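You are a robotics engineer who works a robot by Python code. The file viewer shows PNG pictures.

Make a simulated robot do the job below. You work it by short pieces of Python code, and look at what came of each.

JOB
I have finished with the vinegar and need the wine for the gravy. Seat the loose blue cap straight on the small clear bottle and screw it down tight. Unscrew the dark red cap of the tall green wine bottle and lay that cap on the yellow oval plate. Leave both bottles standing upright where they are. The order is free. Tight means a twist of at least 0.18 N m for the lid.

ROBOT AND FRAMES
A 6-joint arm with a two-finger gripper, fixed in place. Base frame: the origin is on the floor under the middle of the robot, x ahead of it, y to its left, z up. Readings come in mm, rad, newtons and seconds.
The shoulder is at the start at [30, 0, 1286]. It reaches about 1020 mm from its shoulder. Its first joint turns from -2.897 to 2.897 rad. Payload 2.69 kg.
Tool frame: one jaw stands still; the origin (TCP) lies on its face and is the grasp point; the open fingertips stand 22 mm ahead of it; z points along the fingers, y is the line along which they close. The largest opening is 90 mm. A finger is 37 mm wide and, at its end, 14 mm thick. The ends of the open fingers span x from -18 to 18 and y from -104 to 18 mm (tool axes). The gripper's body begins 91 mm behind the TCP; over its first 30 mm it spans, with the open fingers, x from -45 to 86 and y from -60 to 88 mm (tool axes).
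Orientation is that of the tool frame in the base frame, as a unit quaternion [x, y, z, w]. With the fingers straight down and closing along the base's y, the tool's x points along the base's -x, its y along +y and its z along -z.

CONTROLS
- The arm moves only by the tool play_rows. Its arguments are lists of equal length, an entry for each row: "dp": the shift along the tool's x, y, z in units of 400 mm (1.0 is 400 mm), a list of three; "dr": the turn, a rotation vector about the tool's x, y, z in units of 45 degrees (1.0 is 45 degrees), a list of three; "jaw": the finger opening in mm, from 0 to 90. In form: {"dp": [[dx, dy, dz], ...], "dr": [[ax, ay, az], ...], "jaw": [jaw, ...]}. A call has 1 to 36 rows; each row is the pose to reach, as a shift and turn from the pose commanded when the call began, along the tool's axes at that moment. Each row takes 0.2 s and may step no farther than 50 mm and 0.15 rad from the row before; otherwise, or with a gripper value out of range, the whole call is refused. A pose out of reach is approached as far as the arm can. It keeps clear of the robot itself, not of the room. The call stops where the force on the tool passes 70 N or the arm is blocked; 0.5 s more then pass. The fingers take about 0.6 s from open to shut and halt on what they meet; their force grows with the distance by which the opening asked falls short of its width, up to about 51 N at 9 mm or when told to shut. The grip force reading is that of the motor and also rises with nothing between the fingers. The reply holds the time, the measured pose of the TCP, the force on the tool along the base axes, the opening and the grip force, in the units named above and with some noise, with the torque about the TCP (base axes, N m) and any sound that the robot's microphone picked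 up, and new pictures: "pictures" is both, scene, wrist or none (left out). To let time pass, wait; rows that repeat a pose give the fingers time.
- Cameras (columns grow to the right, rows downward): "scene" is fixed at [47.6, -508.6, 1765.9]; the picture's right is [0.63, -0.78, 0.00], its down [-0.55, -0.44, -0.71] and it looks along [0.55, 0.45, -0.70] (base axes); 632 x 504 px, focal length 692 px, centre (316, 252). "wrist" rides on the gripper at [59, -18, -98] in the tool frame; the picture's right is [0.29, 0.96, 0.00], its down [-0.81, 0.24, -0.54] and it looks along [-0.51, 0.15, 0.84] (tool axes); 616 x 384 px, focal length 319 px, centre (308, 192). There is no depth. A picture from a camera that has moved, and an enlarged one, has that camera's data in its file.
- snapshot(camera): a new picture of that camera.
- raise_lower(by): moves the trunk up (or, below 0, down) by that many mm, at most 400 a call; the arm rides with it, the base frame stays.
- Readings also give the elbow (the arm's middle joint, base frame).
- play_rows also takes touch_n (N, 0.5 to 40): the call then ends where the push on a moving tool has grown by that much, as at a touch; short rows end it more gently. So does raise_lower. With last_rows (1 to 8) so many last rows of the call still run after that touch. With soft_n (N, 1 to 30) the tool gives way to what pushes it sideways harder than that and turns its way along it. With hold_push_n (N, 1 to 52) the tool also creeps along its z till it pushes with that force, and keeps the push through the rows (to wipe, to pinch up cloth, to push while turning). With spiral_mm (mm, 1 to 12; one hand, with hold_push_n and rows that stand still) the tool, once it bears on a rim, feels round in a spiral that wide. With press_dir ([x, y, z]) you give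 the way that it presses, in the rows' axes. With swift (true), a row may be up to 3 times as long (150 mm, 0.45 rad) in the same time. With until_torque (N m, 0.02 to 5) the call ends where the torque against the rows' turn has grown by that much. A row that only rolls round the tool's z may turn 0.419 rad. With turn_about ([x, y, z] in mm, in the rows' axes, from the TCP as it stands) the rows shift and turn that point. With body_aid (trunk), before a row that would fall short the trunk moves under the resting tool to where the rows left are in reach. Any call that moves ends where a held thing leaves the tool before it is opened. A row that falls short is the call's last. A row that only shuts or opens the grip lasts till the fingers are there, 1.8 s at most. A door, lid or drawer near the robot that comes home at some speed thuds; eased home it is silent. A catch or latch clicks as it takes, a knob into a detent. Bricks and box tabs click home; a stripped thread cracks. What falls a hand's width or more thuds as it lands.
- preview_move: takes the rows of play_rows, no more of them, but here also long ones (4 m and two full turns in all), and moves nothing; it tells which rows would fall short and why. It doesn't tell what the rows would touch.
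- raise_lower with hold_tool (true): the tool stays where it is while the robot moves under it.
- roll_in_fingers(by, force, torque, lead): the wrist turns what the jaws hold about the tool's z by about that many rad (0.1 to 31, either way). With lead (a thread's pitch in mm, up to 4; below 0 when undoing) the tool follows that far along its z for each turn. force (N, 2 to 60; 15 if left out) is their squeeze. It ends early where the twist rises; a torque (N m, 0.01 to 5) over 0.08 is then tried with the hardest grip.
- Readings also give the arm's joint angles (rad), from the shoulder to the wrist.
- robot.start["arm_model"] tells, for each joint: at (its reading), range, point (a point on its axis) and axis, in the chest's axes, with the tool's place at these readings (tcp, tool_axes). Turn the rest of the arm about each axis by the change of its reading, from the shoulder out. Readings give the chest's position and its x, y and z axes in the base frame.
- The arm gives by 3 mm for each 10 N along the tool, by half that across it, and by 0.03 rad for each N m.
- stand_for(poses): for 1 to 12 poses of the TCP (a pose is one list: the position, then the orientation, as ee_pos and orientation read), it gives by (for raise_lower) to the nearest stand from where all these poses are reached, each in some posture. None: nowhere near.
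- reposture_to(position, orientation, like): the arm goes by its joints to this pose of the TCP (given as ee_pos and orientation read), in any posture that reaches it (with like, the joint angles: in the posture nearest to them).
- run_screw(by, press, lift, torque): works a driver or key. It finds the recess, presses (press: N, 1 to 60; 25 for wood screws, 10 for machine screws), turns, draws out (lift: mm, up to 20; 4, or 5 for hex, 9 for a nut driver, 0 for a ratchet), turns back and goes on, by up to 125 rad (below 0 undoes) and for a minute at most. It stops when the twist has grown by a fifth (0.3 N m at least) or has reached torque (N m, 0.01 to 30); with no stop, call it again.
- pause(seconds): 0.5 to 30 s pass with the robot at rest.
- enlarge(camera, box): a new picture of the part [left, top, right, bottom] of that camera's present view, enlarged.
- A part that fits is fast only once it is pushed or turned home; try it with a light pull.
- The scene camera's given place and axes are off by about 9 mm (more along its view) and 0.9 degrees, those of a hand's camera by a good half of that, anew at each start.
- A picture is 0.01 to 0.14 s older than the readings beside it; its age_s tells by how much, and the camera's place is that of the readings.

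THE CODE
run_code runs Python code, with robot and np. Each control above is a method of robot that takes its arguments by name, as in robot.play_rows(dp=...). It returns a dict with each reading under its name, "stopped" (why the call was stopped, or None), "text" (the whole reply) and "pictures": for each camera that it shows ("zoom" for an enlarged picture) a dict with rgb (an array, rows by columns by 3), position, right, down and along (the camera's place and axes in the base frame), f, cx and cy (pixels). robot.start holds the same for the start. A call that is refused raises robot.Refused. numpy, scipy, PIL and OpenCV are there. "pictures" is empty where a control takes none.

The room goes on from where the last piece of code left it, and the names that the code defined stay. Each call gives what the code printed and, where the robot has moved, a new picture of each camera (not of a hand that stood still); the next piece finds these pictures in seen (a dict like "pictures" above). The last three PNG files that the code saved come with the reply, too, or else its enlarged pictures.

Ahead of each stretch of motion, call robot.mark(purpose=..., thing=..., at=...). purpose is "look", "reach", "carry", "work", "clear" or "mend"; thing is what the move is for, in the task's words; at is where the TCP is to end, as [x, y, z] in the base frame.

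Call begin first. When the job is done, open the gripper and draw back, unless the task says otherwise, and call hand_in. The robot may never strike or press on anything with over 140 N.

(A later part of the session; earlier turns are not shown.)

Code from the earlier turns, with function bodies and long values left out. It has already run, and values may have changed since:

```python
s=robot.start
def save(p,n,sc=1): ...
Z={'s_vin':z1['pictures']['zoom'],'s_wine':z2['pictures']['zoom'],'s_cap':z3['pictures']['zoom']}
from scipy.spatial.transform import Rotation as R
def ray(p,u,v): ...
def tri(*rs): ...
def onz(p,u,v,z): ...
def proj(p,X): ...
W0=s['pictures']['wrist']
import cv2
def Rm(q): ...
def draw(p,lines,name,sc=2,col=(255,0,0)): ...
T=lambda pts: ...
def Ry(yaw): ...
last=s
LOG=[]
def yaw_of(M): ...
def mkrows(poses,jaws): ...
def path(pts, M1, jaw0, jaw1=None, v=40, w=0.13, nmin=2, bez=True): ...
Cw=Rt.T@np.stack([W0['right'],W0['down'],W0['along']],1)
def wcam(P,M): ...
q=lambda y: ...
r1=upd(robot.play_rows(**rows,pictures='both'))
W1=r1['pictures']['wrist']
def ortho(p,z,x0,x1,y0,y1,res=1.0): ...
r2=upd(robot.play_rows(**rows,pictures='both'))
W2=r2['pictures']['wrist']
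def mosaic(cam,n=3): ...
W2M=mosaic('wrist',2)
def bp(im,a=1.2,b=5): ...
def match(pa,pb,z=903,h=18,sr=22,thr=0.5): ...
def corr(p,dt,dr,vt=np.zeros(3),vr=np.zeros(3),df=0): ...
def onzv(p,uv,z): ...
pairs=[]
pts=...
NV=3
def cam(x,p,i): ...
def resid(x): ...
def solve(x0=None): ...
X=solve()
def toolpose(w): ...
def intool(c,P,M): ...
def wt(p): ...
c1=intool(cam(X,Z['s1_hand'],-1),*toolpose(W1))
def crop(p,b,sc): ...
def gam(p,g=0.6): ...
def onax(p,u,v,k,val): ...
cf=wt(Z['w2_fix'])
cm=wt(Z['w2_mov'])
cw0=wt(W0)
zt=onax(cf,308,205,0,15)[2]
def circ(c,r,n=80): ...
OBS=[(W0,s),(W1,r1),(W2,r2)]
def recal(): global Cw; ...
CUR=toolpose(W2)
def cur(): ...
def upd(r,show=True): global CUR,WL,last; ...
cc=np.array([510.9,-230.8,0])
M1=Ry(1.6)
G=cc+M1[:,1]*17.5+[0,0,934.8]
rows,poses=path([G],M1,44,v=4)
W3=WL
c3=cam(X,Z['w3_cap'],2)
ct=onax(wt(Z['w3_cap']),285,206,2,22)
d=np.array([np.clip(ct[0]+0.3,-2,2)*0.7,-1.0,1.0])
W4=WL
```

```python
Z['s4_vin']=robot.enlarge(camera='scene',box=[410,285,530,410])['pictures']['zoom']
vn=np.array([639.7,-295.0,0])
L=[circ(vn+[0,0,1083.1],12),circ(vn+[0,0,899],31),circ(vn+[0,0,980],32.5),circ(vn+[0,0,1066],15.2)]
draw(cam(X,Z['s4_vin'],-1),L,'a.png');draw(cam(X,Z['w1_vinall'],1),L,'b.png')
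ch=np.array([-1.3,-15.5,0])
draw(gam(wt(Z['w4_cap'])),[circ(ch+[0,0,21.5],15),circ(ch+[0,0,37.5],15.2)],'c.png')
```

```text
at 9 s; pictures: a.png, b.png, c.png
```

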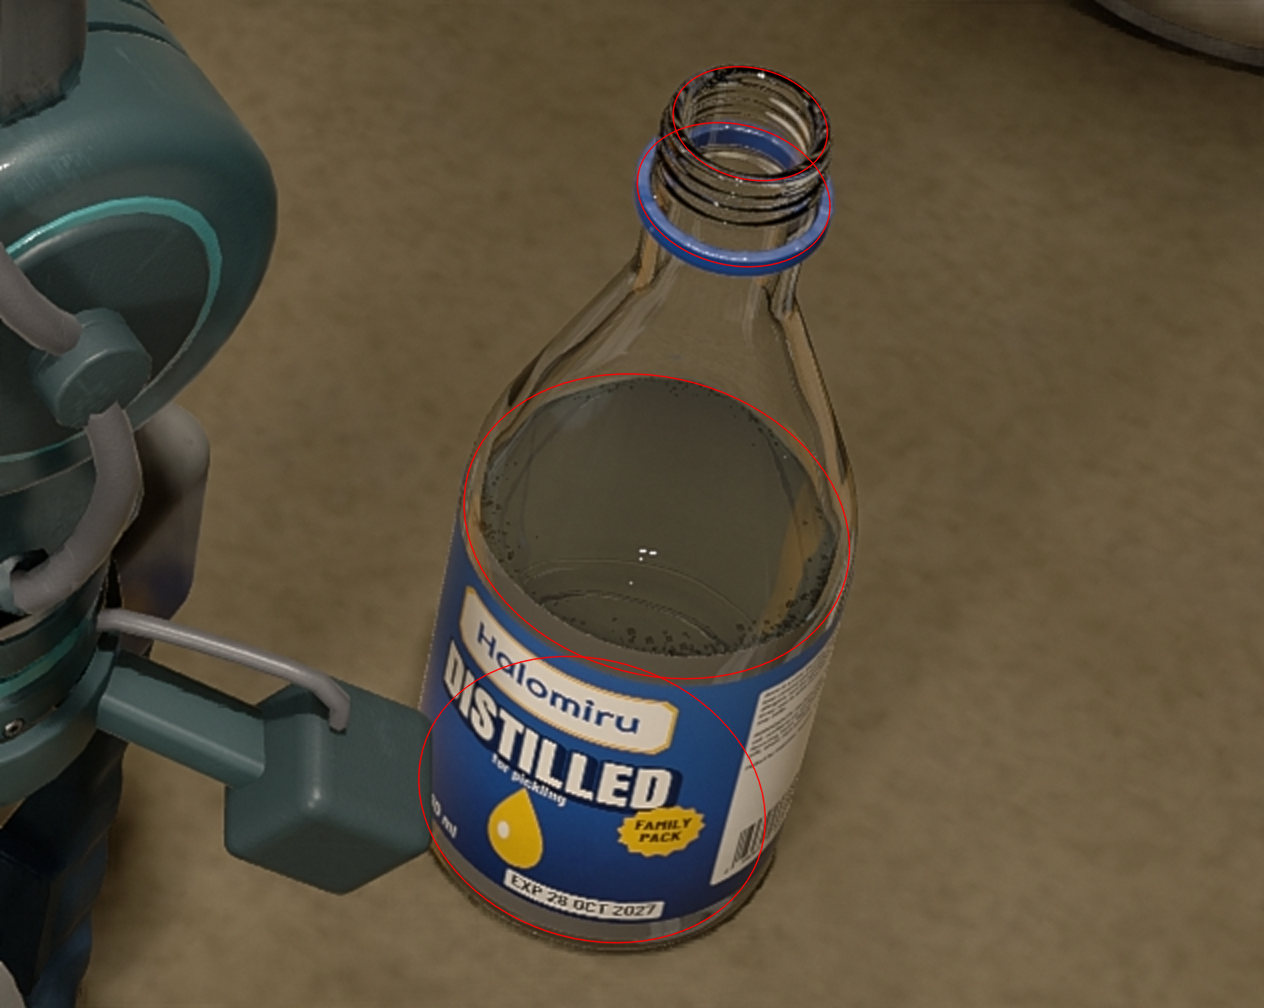

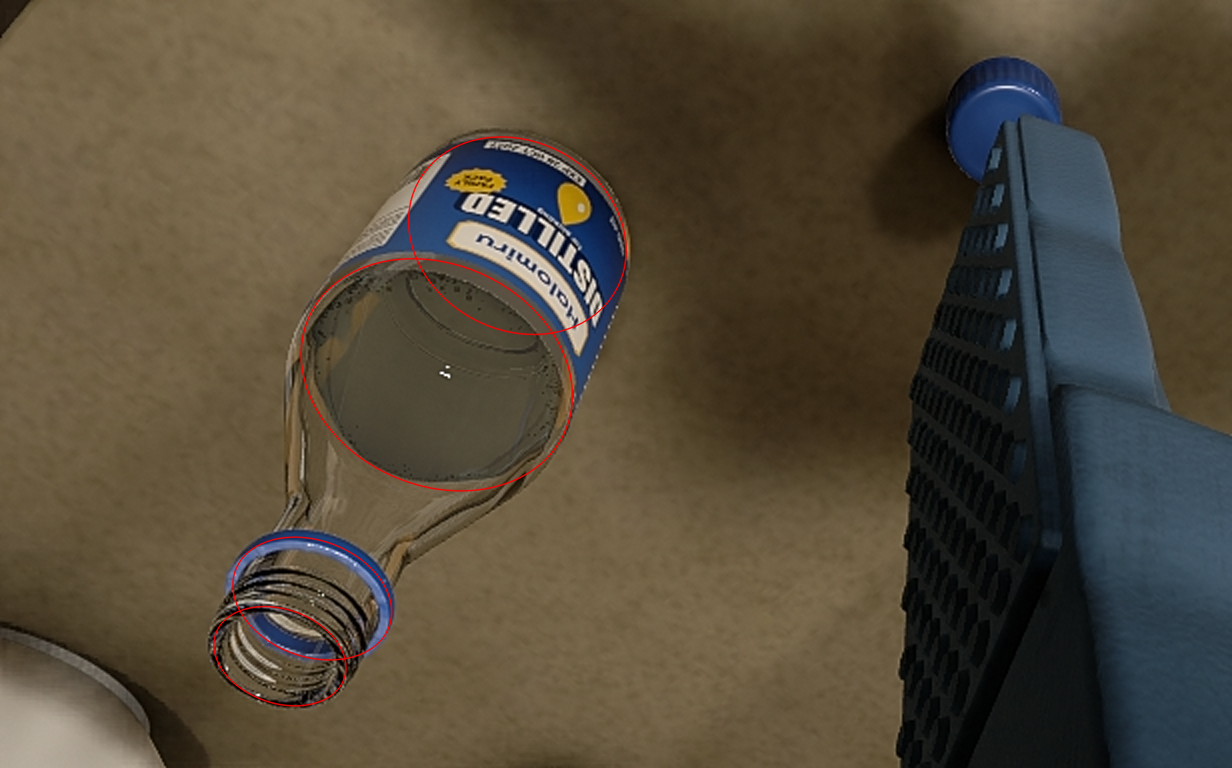

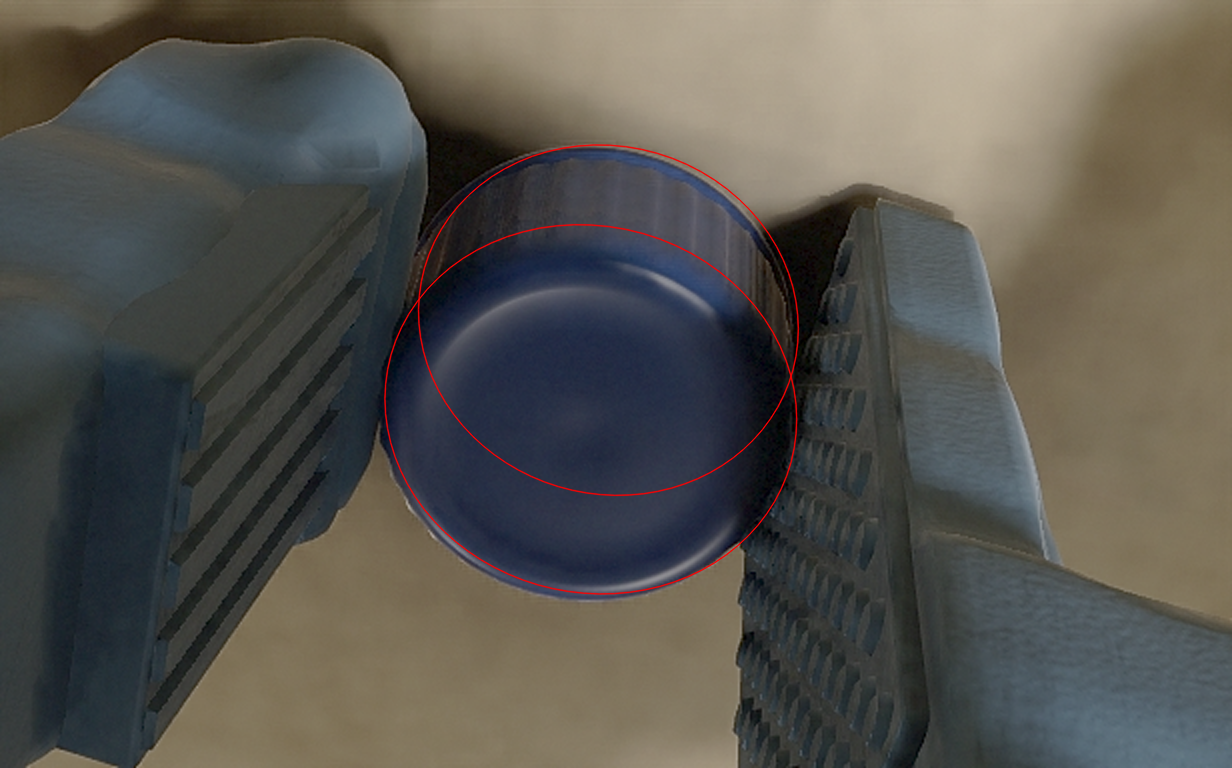

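```python
ch=np.array([-1.4,-15.8,37.5]);vn=np.array([639.5,-295.3,1083.5])
M1=Ry(2.35)
Tg=vn+[0,0,38]-M1[:,0]*17-M1@ch
rows,poses=path([(494,-232,1130),(510,-245,1200),Tg],M1,18,v=35)
for p,m in poses:print((p+m@ch).round(),round(yaw_of(m),2))
pv=robot.preview_move(**rows)['text'];print(pv)
assert pv.startswith('every')
robot.mark(purpose='carry',thing='blue cap',at=Tg.tolist())
r5=upd(robot.play_rows(**rows,pictures='both'));W5=WL
Z['w5']=robot.enlarge(camera='wrist',box=[180,40,400,200])['pictures']['zoom']
def wc(p): return corr(p,X[0:3],X[3:6])
P,M=cur()
L=[circ(vn,12.3),circ(vn-[0,0,17],15.3),P+circ(ch,15.2)@M.T,P+circ(ch-[0,0,16],15.1)@M.T]
draw(gam(wc(Z['w5']),0.8),L,'a.png')
Z['s5']=robot.enlarge(camera='scene',box=[430,245,530,335])['pictures']['zoom']
draw(cam(X,Z['s5'],-1),L,'b.png')
```

```text
[ 510. -229.  911.] 1.63
[ 510. -229.  936.] 1.69
[ 510. -228.  968.] 1.76
[ 511. -228. 1000.] 1.83
[ 514. -229. 1032.] 1.9
[ 518. -231. 1063.] 1.98
[ 527. -235. 1093.] 2.05
[ 542. -243. 1119.] 2.12
[ 567. -255. 1132.] 2.19
[ 595. -268. 1131.] 2.26
[ 617. -278. 1125.] 2.32
[ 628. -283. 1122.] 2.35
every row is in reach
t: 11.9
ee_pos: [617.0, -298.4, 1158.4]
orientation: [0.923, -0.386, 0.002, 0.001]
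contact_force: [0.4, 0.0, -0.2]
moment: [0.0, 0.07, -0.04]
width: 29.6
gripper_force: 49.0
joint angles: [0.468, 0.759, 0.0, 1.333, -0.002, 1.042, -2.817]
joints allow a turn about the tool's z of: [5.76, -0.175]
  derived [ 616.394 -296.057 1159.056] z axis [ 0.001 -0.002 -1.   ] yaw 2.349
at 12 s; pictures: scene, wrist, a.png, b.png
```

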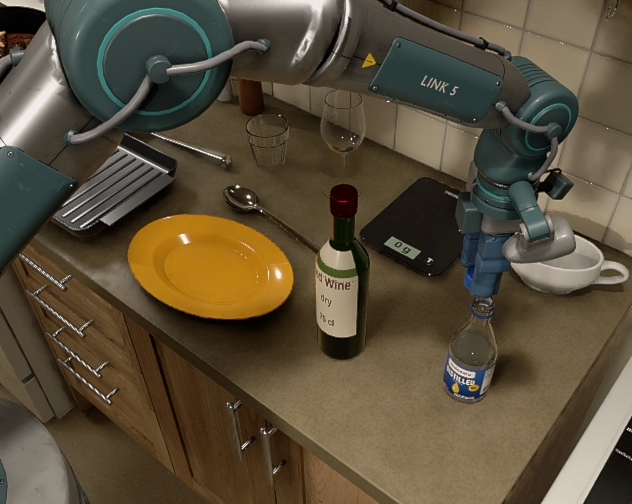

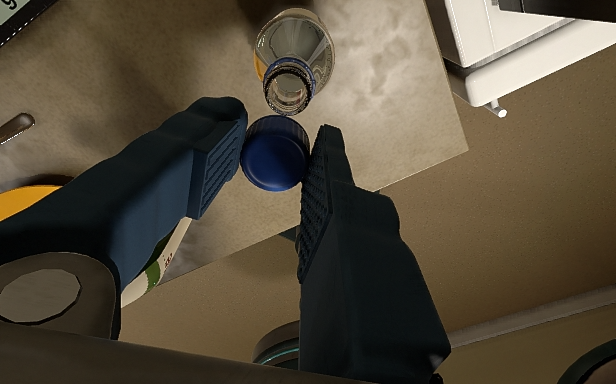

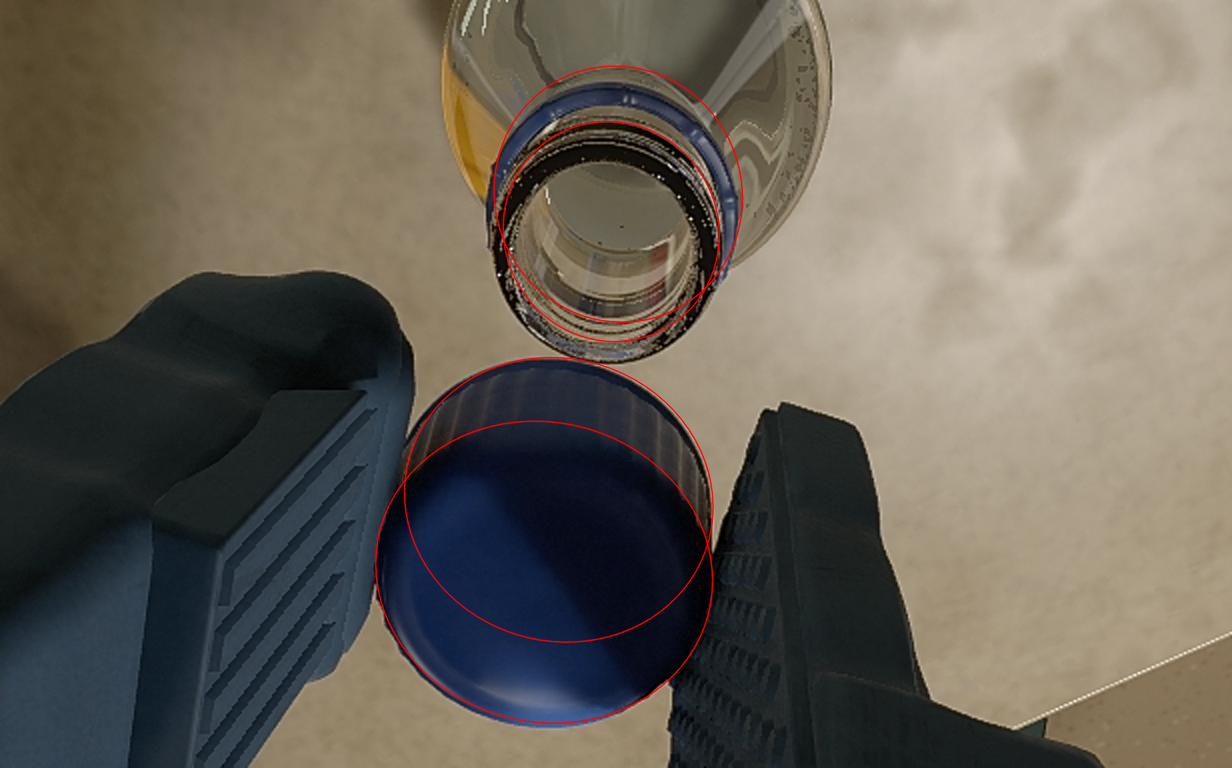

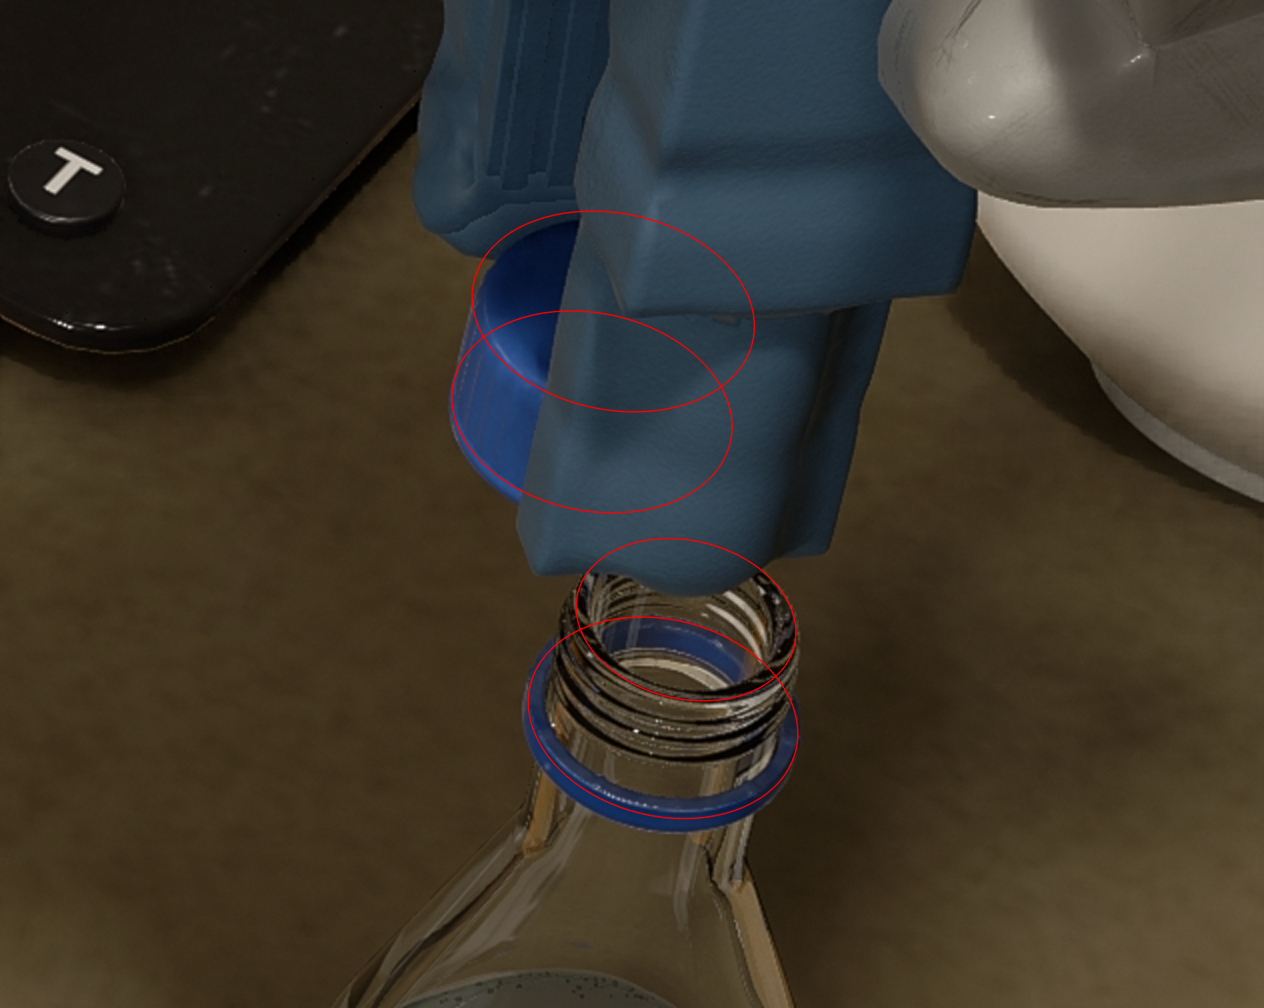

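```python
W5M=mosaic('wrist',2);SM5=mosaic('scene',3)
Z['w5n']=robot.enlarge(camera='wrist',box=[240,50,340,122])['pictures']['zoom']
def addview(x):
    global NV
    x=np.r_[x[:15+6*NV],np.zeros(6),x[15+6*NV:]];NV+=1;return x
X=addview(X) # 3: W5
X=addview(X) # 4: W3
for (pa,ia),(pb,ib) in [((W5M,3),(SM5,-1)),((W2M,2),(SM5,-1)),((W3,4),(SM5,-1)),((W5M,3),(W1,1))]:
    m=match(pa,pb,z=903,thr=0.6,sr=24);print(ia,ib,len(m))
    if len(m):pairs.append((pa,ia,pb,ib,m))
pts['neck'].append((Z['w5'],3,303,126,1))
pts['cap'].append((Z['w3_cap'],4,285,206,3))
X=solve(X)
vn=X[15+6*NV+6:][:3].copy()
draw(gam(cam(X,Z['w5n'],3),0.7),[circ(vn,12.3),circ(vn-[0,0,18],15.5)],'a.png')
```

```text
3 -1 33
2 -1 21
4 -1 5
3 1 31
cost 37.972340385367055 818
wrist [-0.686 -1.171 -5.412] [-0.414 -0.32  -1.226] [0.744 1.604 2.313]
scene [ 3.462  5.527 16.659] [  0.413 -12.641   9.864]
z 898.0192652535106 2.9815985421944946 df [-0.278  0.471]
0 [-0.177 -0.445 -0.098] [-0.455  1.091  1.452]
1 [-0.46   0.243  0.286] [-1.608 -0.4    1.682]
2 [-0.114  0.281 -0.26 ] [ 0.688  0.788 -0.792]
3 [ 0.137 -0.484  0.232] [-0.524  1.608 -2.399]
4 [0.465 0.364 0.117] [ 0.234 -0.36   0.194]
cap [ 509.706 -230.605  915.052] [0.694 0.795 3.112]
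wine [ 587.869 -105.371 1196.464] [2.803 2.685 3.76 ]
neck [ 637.747 -294.64  1084.207] [0.816 0.855 2.832]
0 -1 [0.101 0.09 ]
1 -1 [0.089 0.084]
1 -1 [0.075 0.098]
2 -1 [0.116 0.082]
2 -1 [0.181 0.102]
2 1 [0.222 0.247]
2 0 [0.141 0.124]
1 0 [0.068 0.059]
3 -1 [0.107 0.062]
2 -1 [0.075 0.087]
4 -1 [0.327 0.058]
3 1 [0.083 0.075]
at 12 s; pictures: a.png
```

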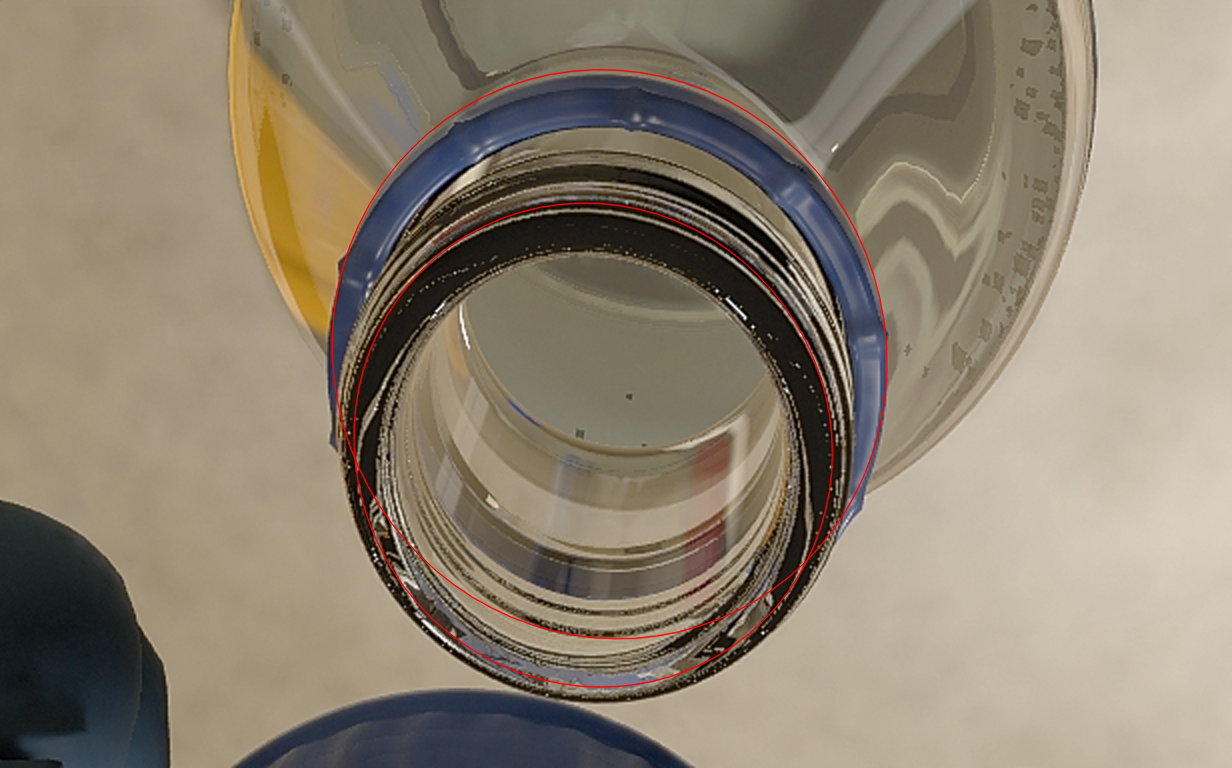

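```python
vn=np.array([637.6,-294.4,1084.2])
ch=onax(wt(Z['w4_cap']),*proj(intool(corr(Z['w4_cap'],np.array([-0.818,-1.317,-5.459]),np.array([0.05,-2.021,-1.356])*1e-3),*toolpose(Z['w4_cap'])),[-1.4,-15.9,37.5]),2,37.5);print(ch)
Tg=vn+[0,0,5]-M1@ch
rows,poses=path([Tg+[0,0,20],Tg],M1,18,v=12)
robot.mark(purpose='carry',thing='blue cap',at=Tg.tolist())
r6=upd(robot.play_rows(**rows,pictures='both'));W6=WL
def look_vin():
    P,M=cur();print('cap bottom',P+M@ch,'off',P+M@ch-vn)
    L=[circ(vn,12.6),circ(vn-[0,0,18],15.5),P+circ(ch,15.2)@M.T,P+circ(ch-[0,0,16],15.1)@M.T]
    Z['w']=robot.enlarge(camera='wrist',box=[200,85,370,200])['pictures']['zoom']
    draw(gam(wc(Z['w']),0.7),L,'a.png')
    Z['s']=robot.enlarge(camera='scene',box=[440,265,530,340])['pictures']['zoom']
    draw(gam(cam(X,Z['s'],-1),0.8),L,'b.png',sc=1.5)
look_vin()
```

```text
[ -1.523 -15.458  37.5  ]
t: 13.2
ee_pos: [627.9, -307.8, 1125.8]
orientation: [0.922, -0.386, 0.001, -0.003]
contact_force: [-0.4, 0.7, 0.3]
moment: [-0.04, 0.01, 0.0]
width: 29.6
gripper_force: 49.5
joint angles: [0.478, 0.831, 0.0, 1.293, 0.009, 1.011, -2.833]
joints allow a turn about the tool's z of: [5.76, -0.175]
  derived [ 626.26  -307.224 1126.745] z axis [ 0.005  0.004 -1.   ] yaw 2.350
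cap bottom [ 636.389 -295.116 1089.351] off [-1.211 -0.716  5.151]
at 13 s; pictures: scene, wrist, a.png, b.png
```

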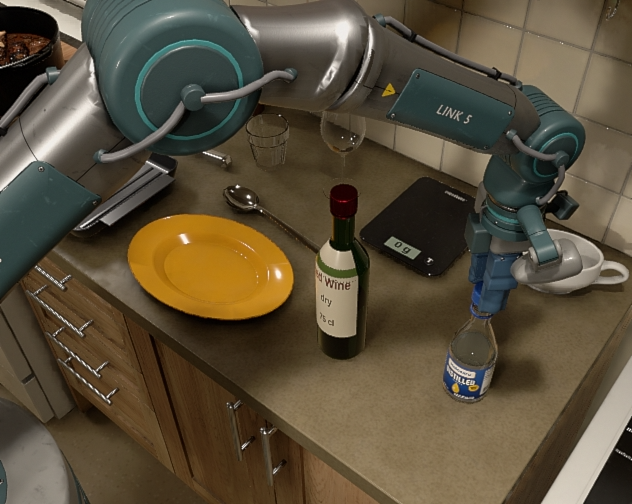

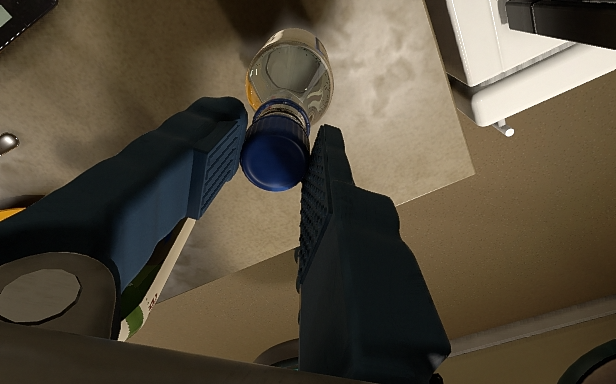

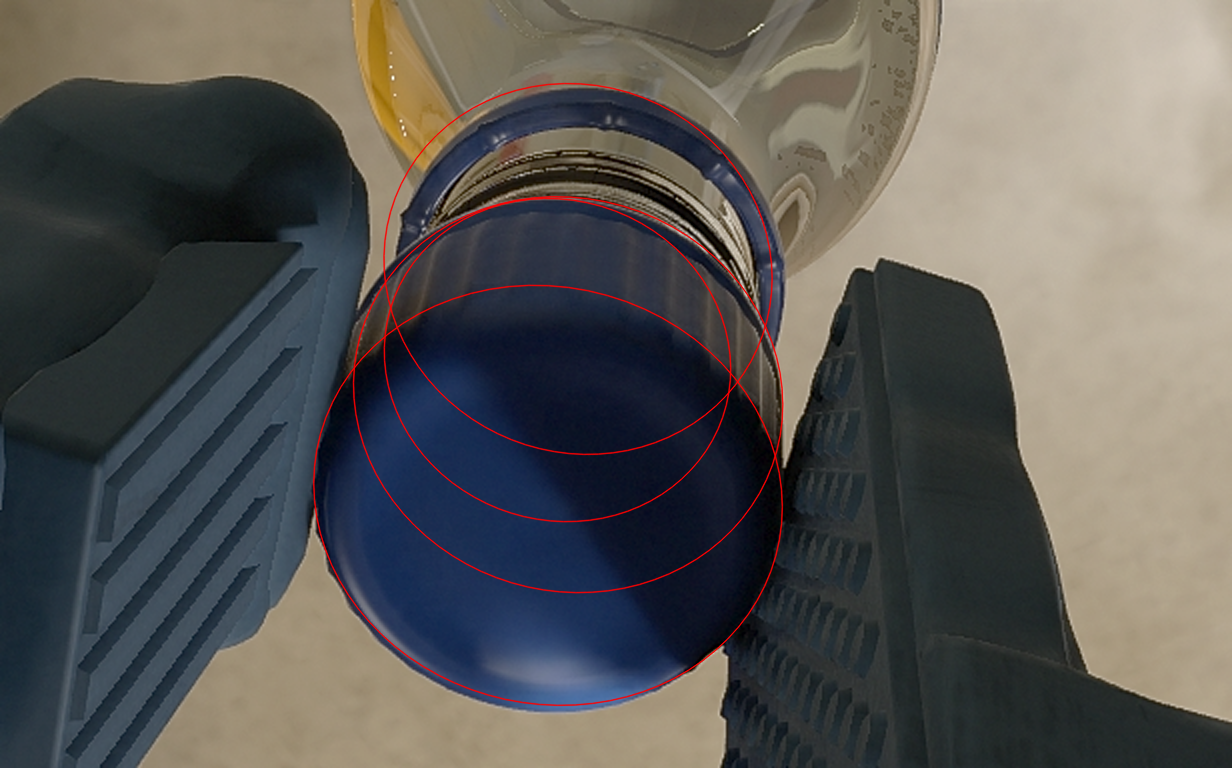

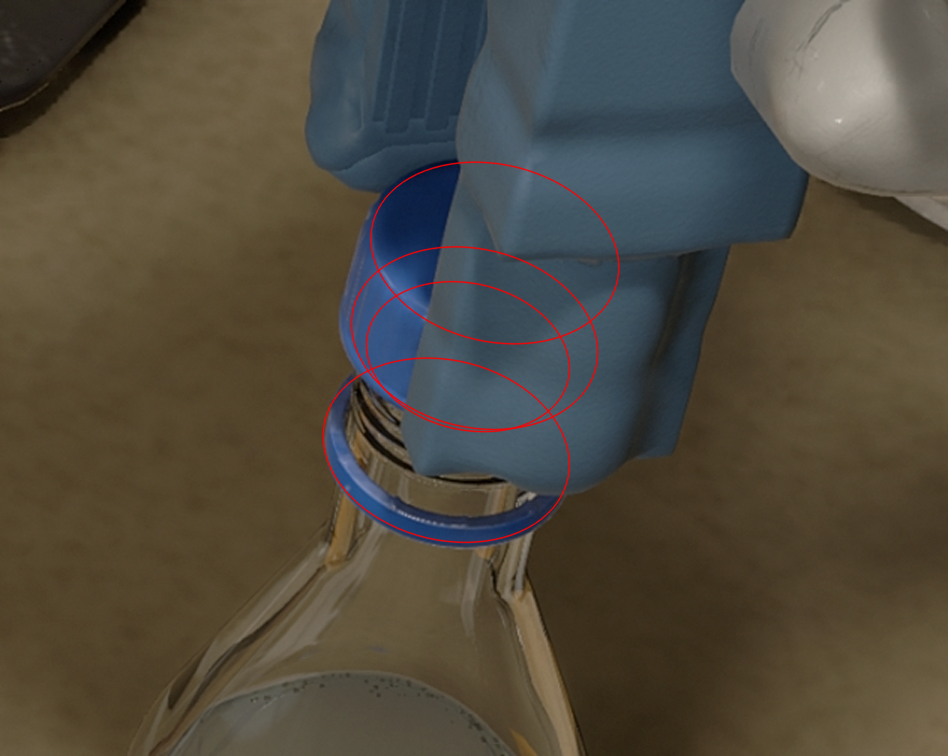

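```python
P,M=cur()
dz=M.T@np.array([0,0,-1.])
dps=[(np.array([0.6,-0.1,0])+dz*k)/400 for k in np.arange(2.5,21,2.0)]
robot.mark(purpose='carry',thing='blue cap',at=(P+[0,0,-17]).tolist())
r7=upd(robot.play_rows(dp=[d.tolist() for d in dps],dr=[[0,0,0]]*len(dps),jaw=[18]*len(dps),touch_n=4,pictures='both'))
look_vin()
```

```text
t: 15.5
ee_pos: [627.4, -307.3, 1111.3]
orientation: [0.923, -0.386, 0.0, 0.0]
contact_force: [-0.3, -0.8, 0.1]
moment: [-0.18, 0.14, 0.0]
width: 29.6
gripper_force: 49.4
joint angles: [0.475, 0.848, 0.0, 1.299, 0.0, 0.99, -2.824]
joints allow a turn about the tool's z of: [5.76, -0.175]
stopped in row 9: the force on the tool changed by as much as was asked; the commanded pose now lies on the row's line, as far along as the tool got
  derived [ 625.992 -307.558 1111.917] z axis [ 0.002  0.    -1.   ] yaw 2.350
cap bottom [ 635.98  -295.611 1074.433] off [-1.62  -1.211 -9.767]
at 16 s; pictures: scene, wrist, a.png, b.png
```

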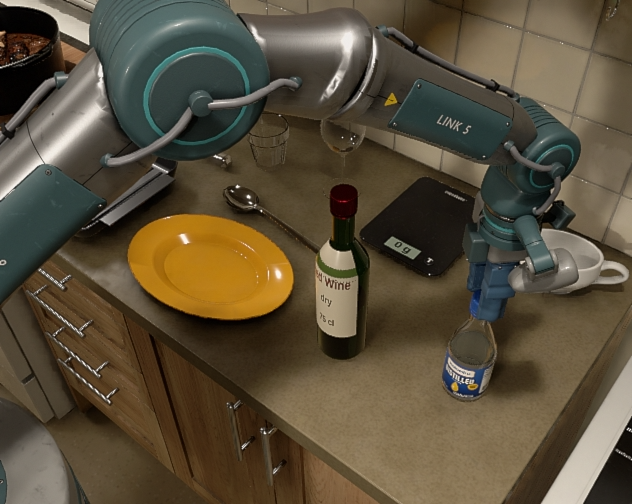

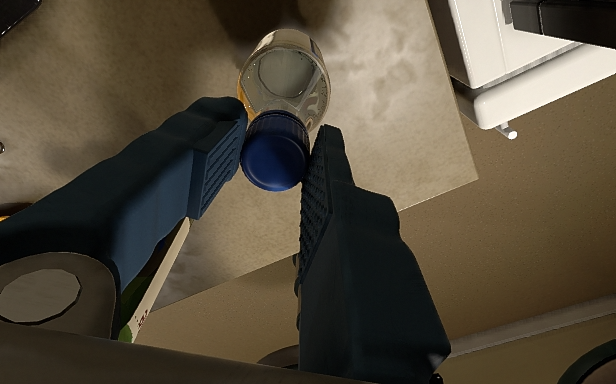

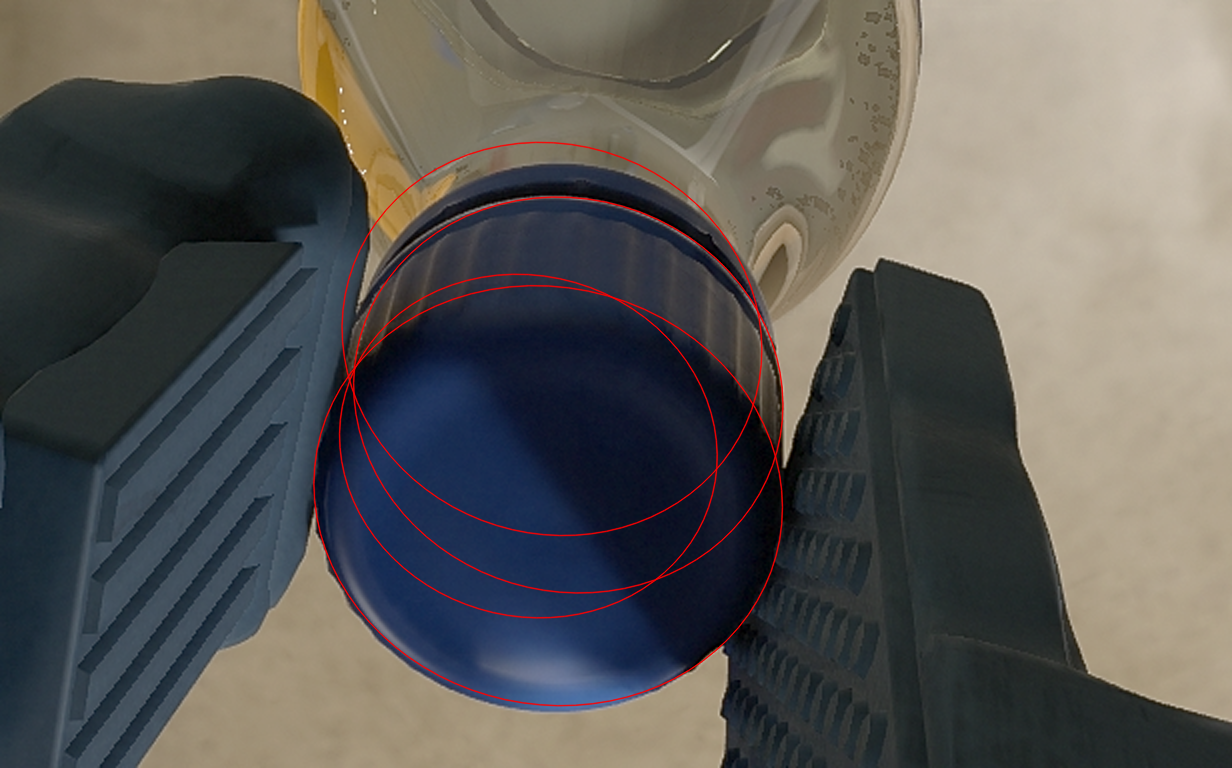

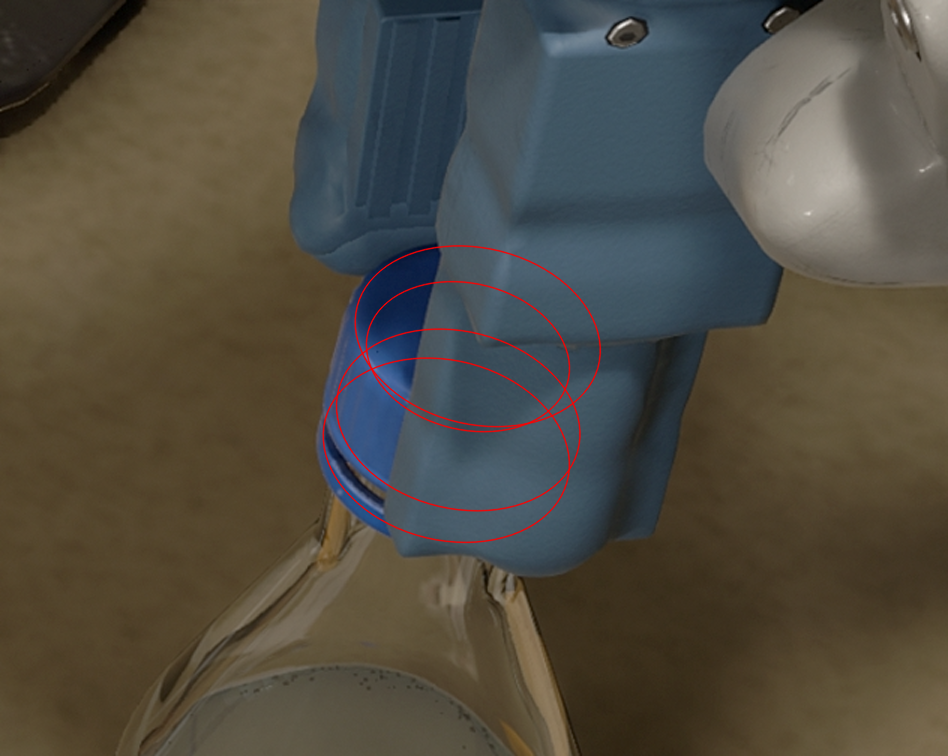

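```python
Z['s7_vin']=robot.enlarge(camera='scene',box=[410,285,530,410])['pictures']['zoom']
v0=vn*[1,1,0]
L=[circ(v0+[0,0,899],31.5),circ(v0+[0,0,980],33.5),circ(v0+[0,0,1066],15.5)]
draw(cam(X,Z['s4_vin'],-1),L,'a.png');draw(cam(X,Z['s7_vin'],-1),L,'b.png')
def shift(a,b,c,h=22,sr=30):
    A=a['rgb'].astype(np.float32);B=b['rgb'].astype(np.float32);u,v=c
    m=cv2.matchTemplate(B[v-h-sr:v+h+sr+1,u-h-sr:u+h+sr+1],A[v-h:v+h+1,u-h:u+h+1],cv2.TM_CCOEFF_NORMED)
    k,l=np.unravel_index(m.argmax(),m.shape);return l-sr,k-sr,round(float(m.max()),2)
for c in [(285,343),(258,415),(330,415),(292,445)]:print(c,shift(Z['s4_vin'],Z['s7_vin'],c))
```

```text
(285, 343) (np.int64(-3), np.int64(-3), 0.98)
(258, 415) (np.int64(-3), np.int64(-5), 0.96)
(330, 415) (np.int64(-3), np.int64(-5), 0.97)
(292, 445) (np.int64(-3), np.int64(-6), 0.97)
at 16 s; pictures: a.png, b.png
```

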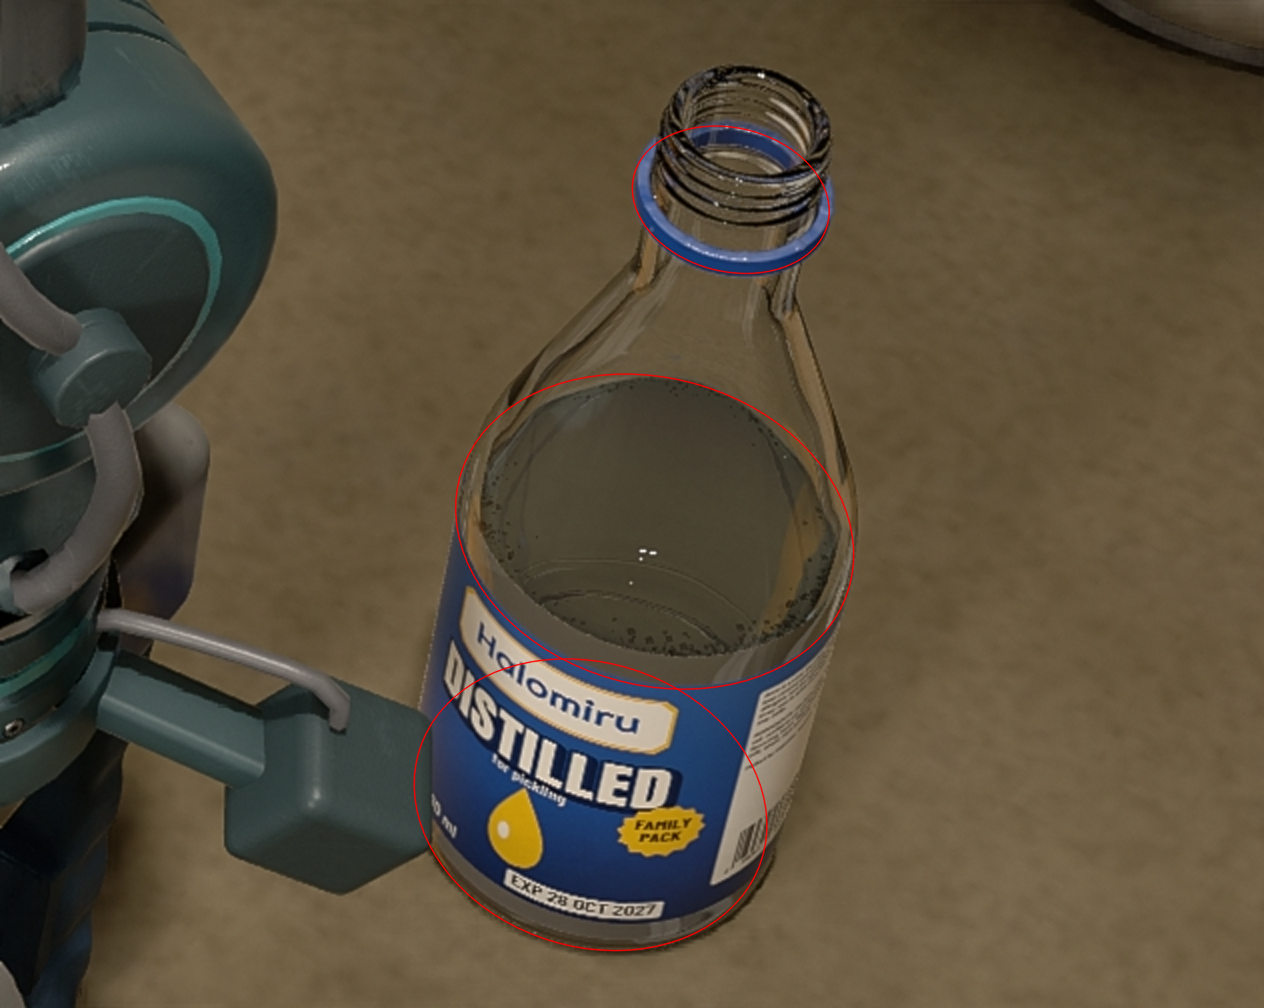

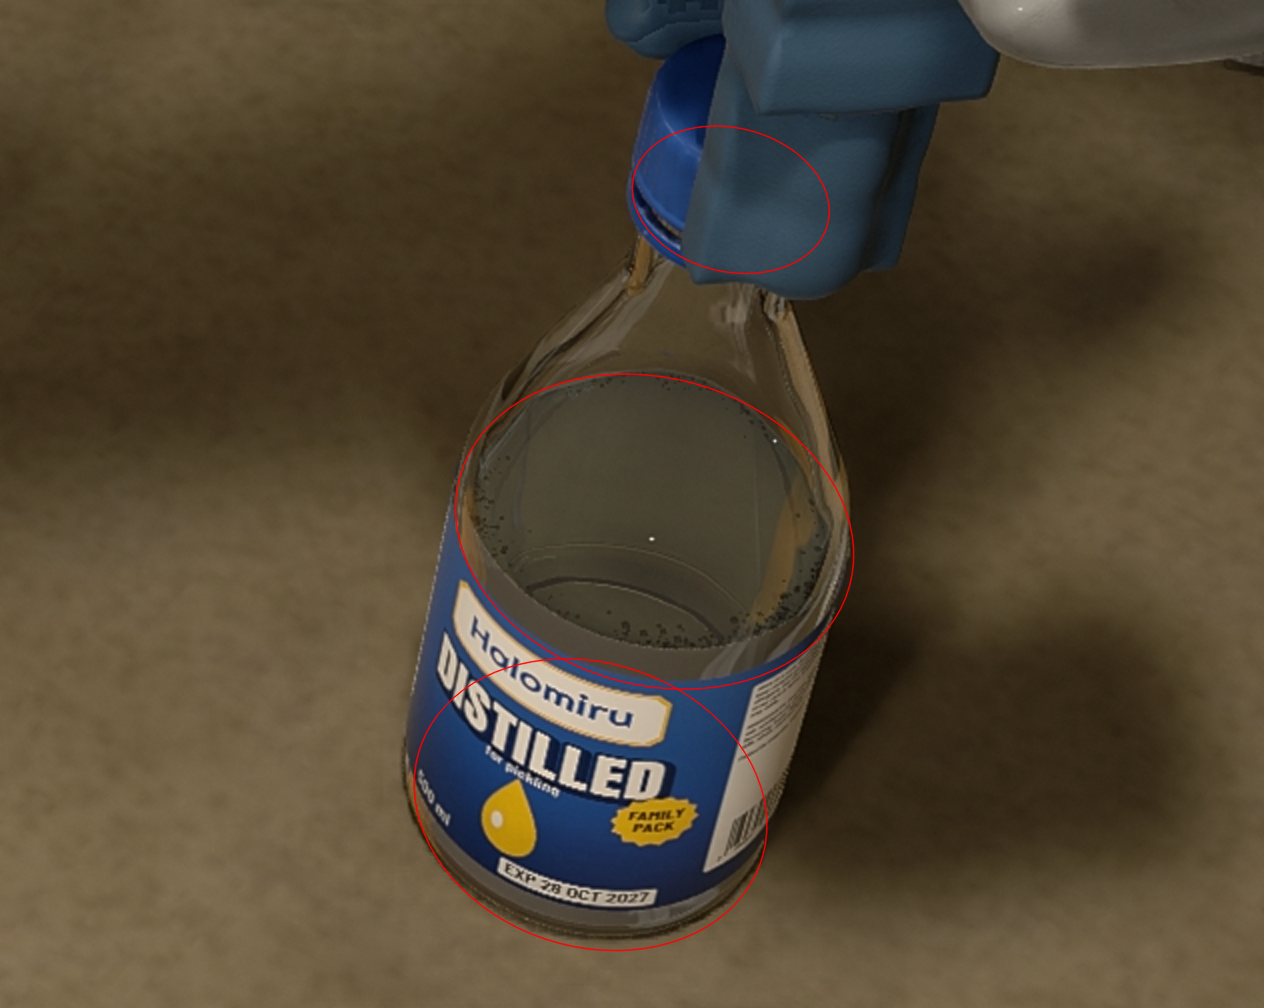

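```python
ax=toolpose(W4)[1].T@np.array([0,0,-1.]);print('cap axis in tool',ax)
def screw_rows(angs,c,ax,jaw,shift=(0,0,0),lead=0.0,nb=3):
    # turn by angs (clockwise from above >0) about the vertical through tool point c
    P,M=cur();C=P+M@c
    rv=np.cross(M@ax,[0,0,-1.]);poses=[]
    for i,a in enumerate(angs):
        f=min(1,(i+1)/nb)
        m=R.from_rotvec([0,0,-a]).as_matrix()@R.from_rotvec(rv*f).as_matrix()@M
        poses.append((C+np.array(shift)*f-[0,0,lead*a/2/np.pi]-m@c,m))
    return mkrows(poses,jaw if hasattr(jaw,'__len__') else [jaw]*len(angs)),poses
angs=np.cumsum([0.03,0.08]+[0.145]*10)
rows,poses=screw_rows(angs,ch,ax,18,shift=(1.6,1.0,0),lead=3)
robot.mark(purpose='work',thing='blue cap',at=poses[-1][0].tolist())
r8=upd(robot.play_rows(**rows,hold_push_n=10,until_torque=0.15,pictures='both'))
def chk():
    P,M=cur();print('cap bottom',P+M@ch,'off',P+M@ch-vn)
    Z['w']=robot.enlarge(camera='wrist',box=[200,85,370,200])['pictures']['zoom']
    draw(gam(wc(Z['w']),0.7),[P+circ(ch,15.2)@M.T,P+circ(ch-[0,0,16],15.1)@M.T],'a.png',sc=1.5)
    Z['s']=robot.enlarge(camera='scene',box=[410,285,530,410])['pictures']['zoom']
    draw(cam(X,Z['s'],-1),[circ(v0+[0,0,899],31.5),circ(v0+[0,0,1066],15.5)],'b.png')
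    for c in [(285,343),(258,415),(330,415),(292,445)]:print(c,*shift(Z['s4_vin'],Z['s'],c))
chk()
```

```text
cap axis in tool [-0.002 -0.008  1.   ]
t: 18.4
ee_pos: [629.2, -283.4, 1110.6]
orientation: [-0.386, 0.922, 0.007, -0.003]
contact_force: [-1.6, 0.6, 9.3]
moment: [0.16, 0.3, 0.01]
width: 29.6
gripper_force: 50.0
joint angles: [0.447, 0.841, 0.0, 1.319, 0.009, 0.991, -1.243]
joints allow a turn about the tool's z of: [4.189, -1.745]
  derived [ 628.91  -283.303 1110.047] z axis [-0.01   0.013 -1.   ] yaw 0.792
cap bottom [ 640.618 -292.592 1072.309] off [  3.018   1.808 -11.891]
(285, 343) -4 -10 0.94
(258, 415) -4 -10 0.98
(330, 415) -5 -9 0.95
(292, 445) -5 -9 0.9
at 18 s; pictures: scene, wrist, a.png, b.png
```

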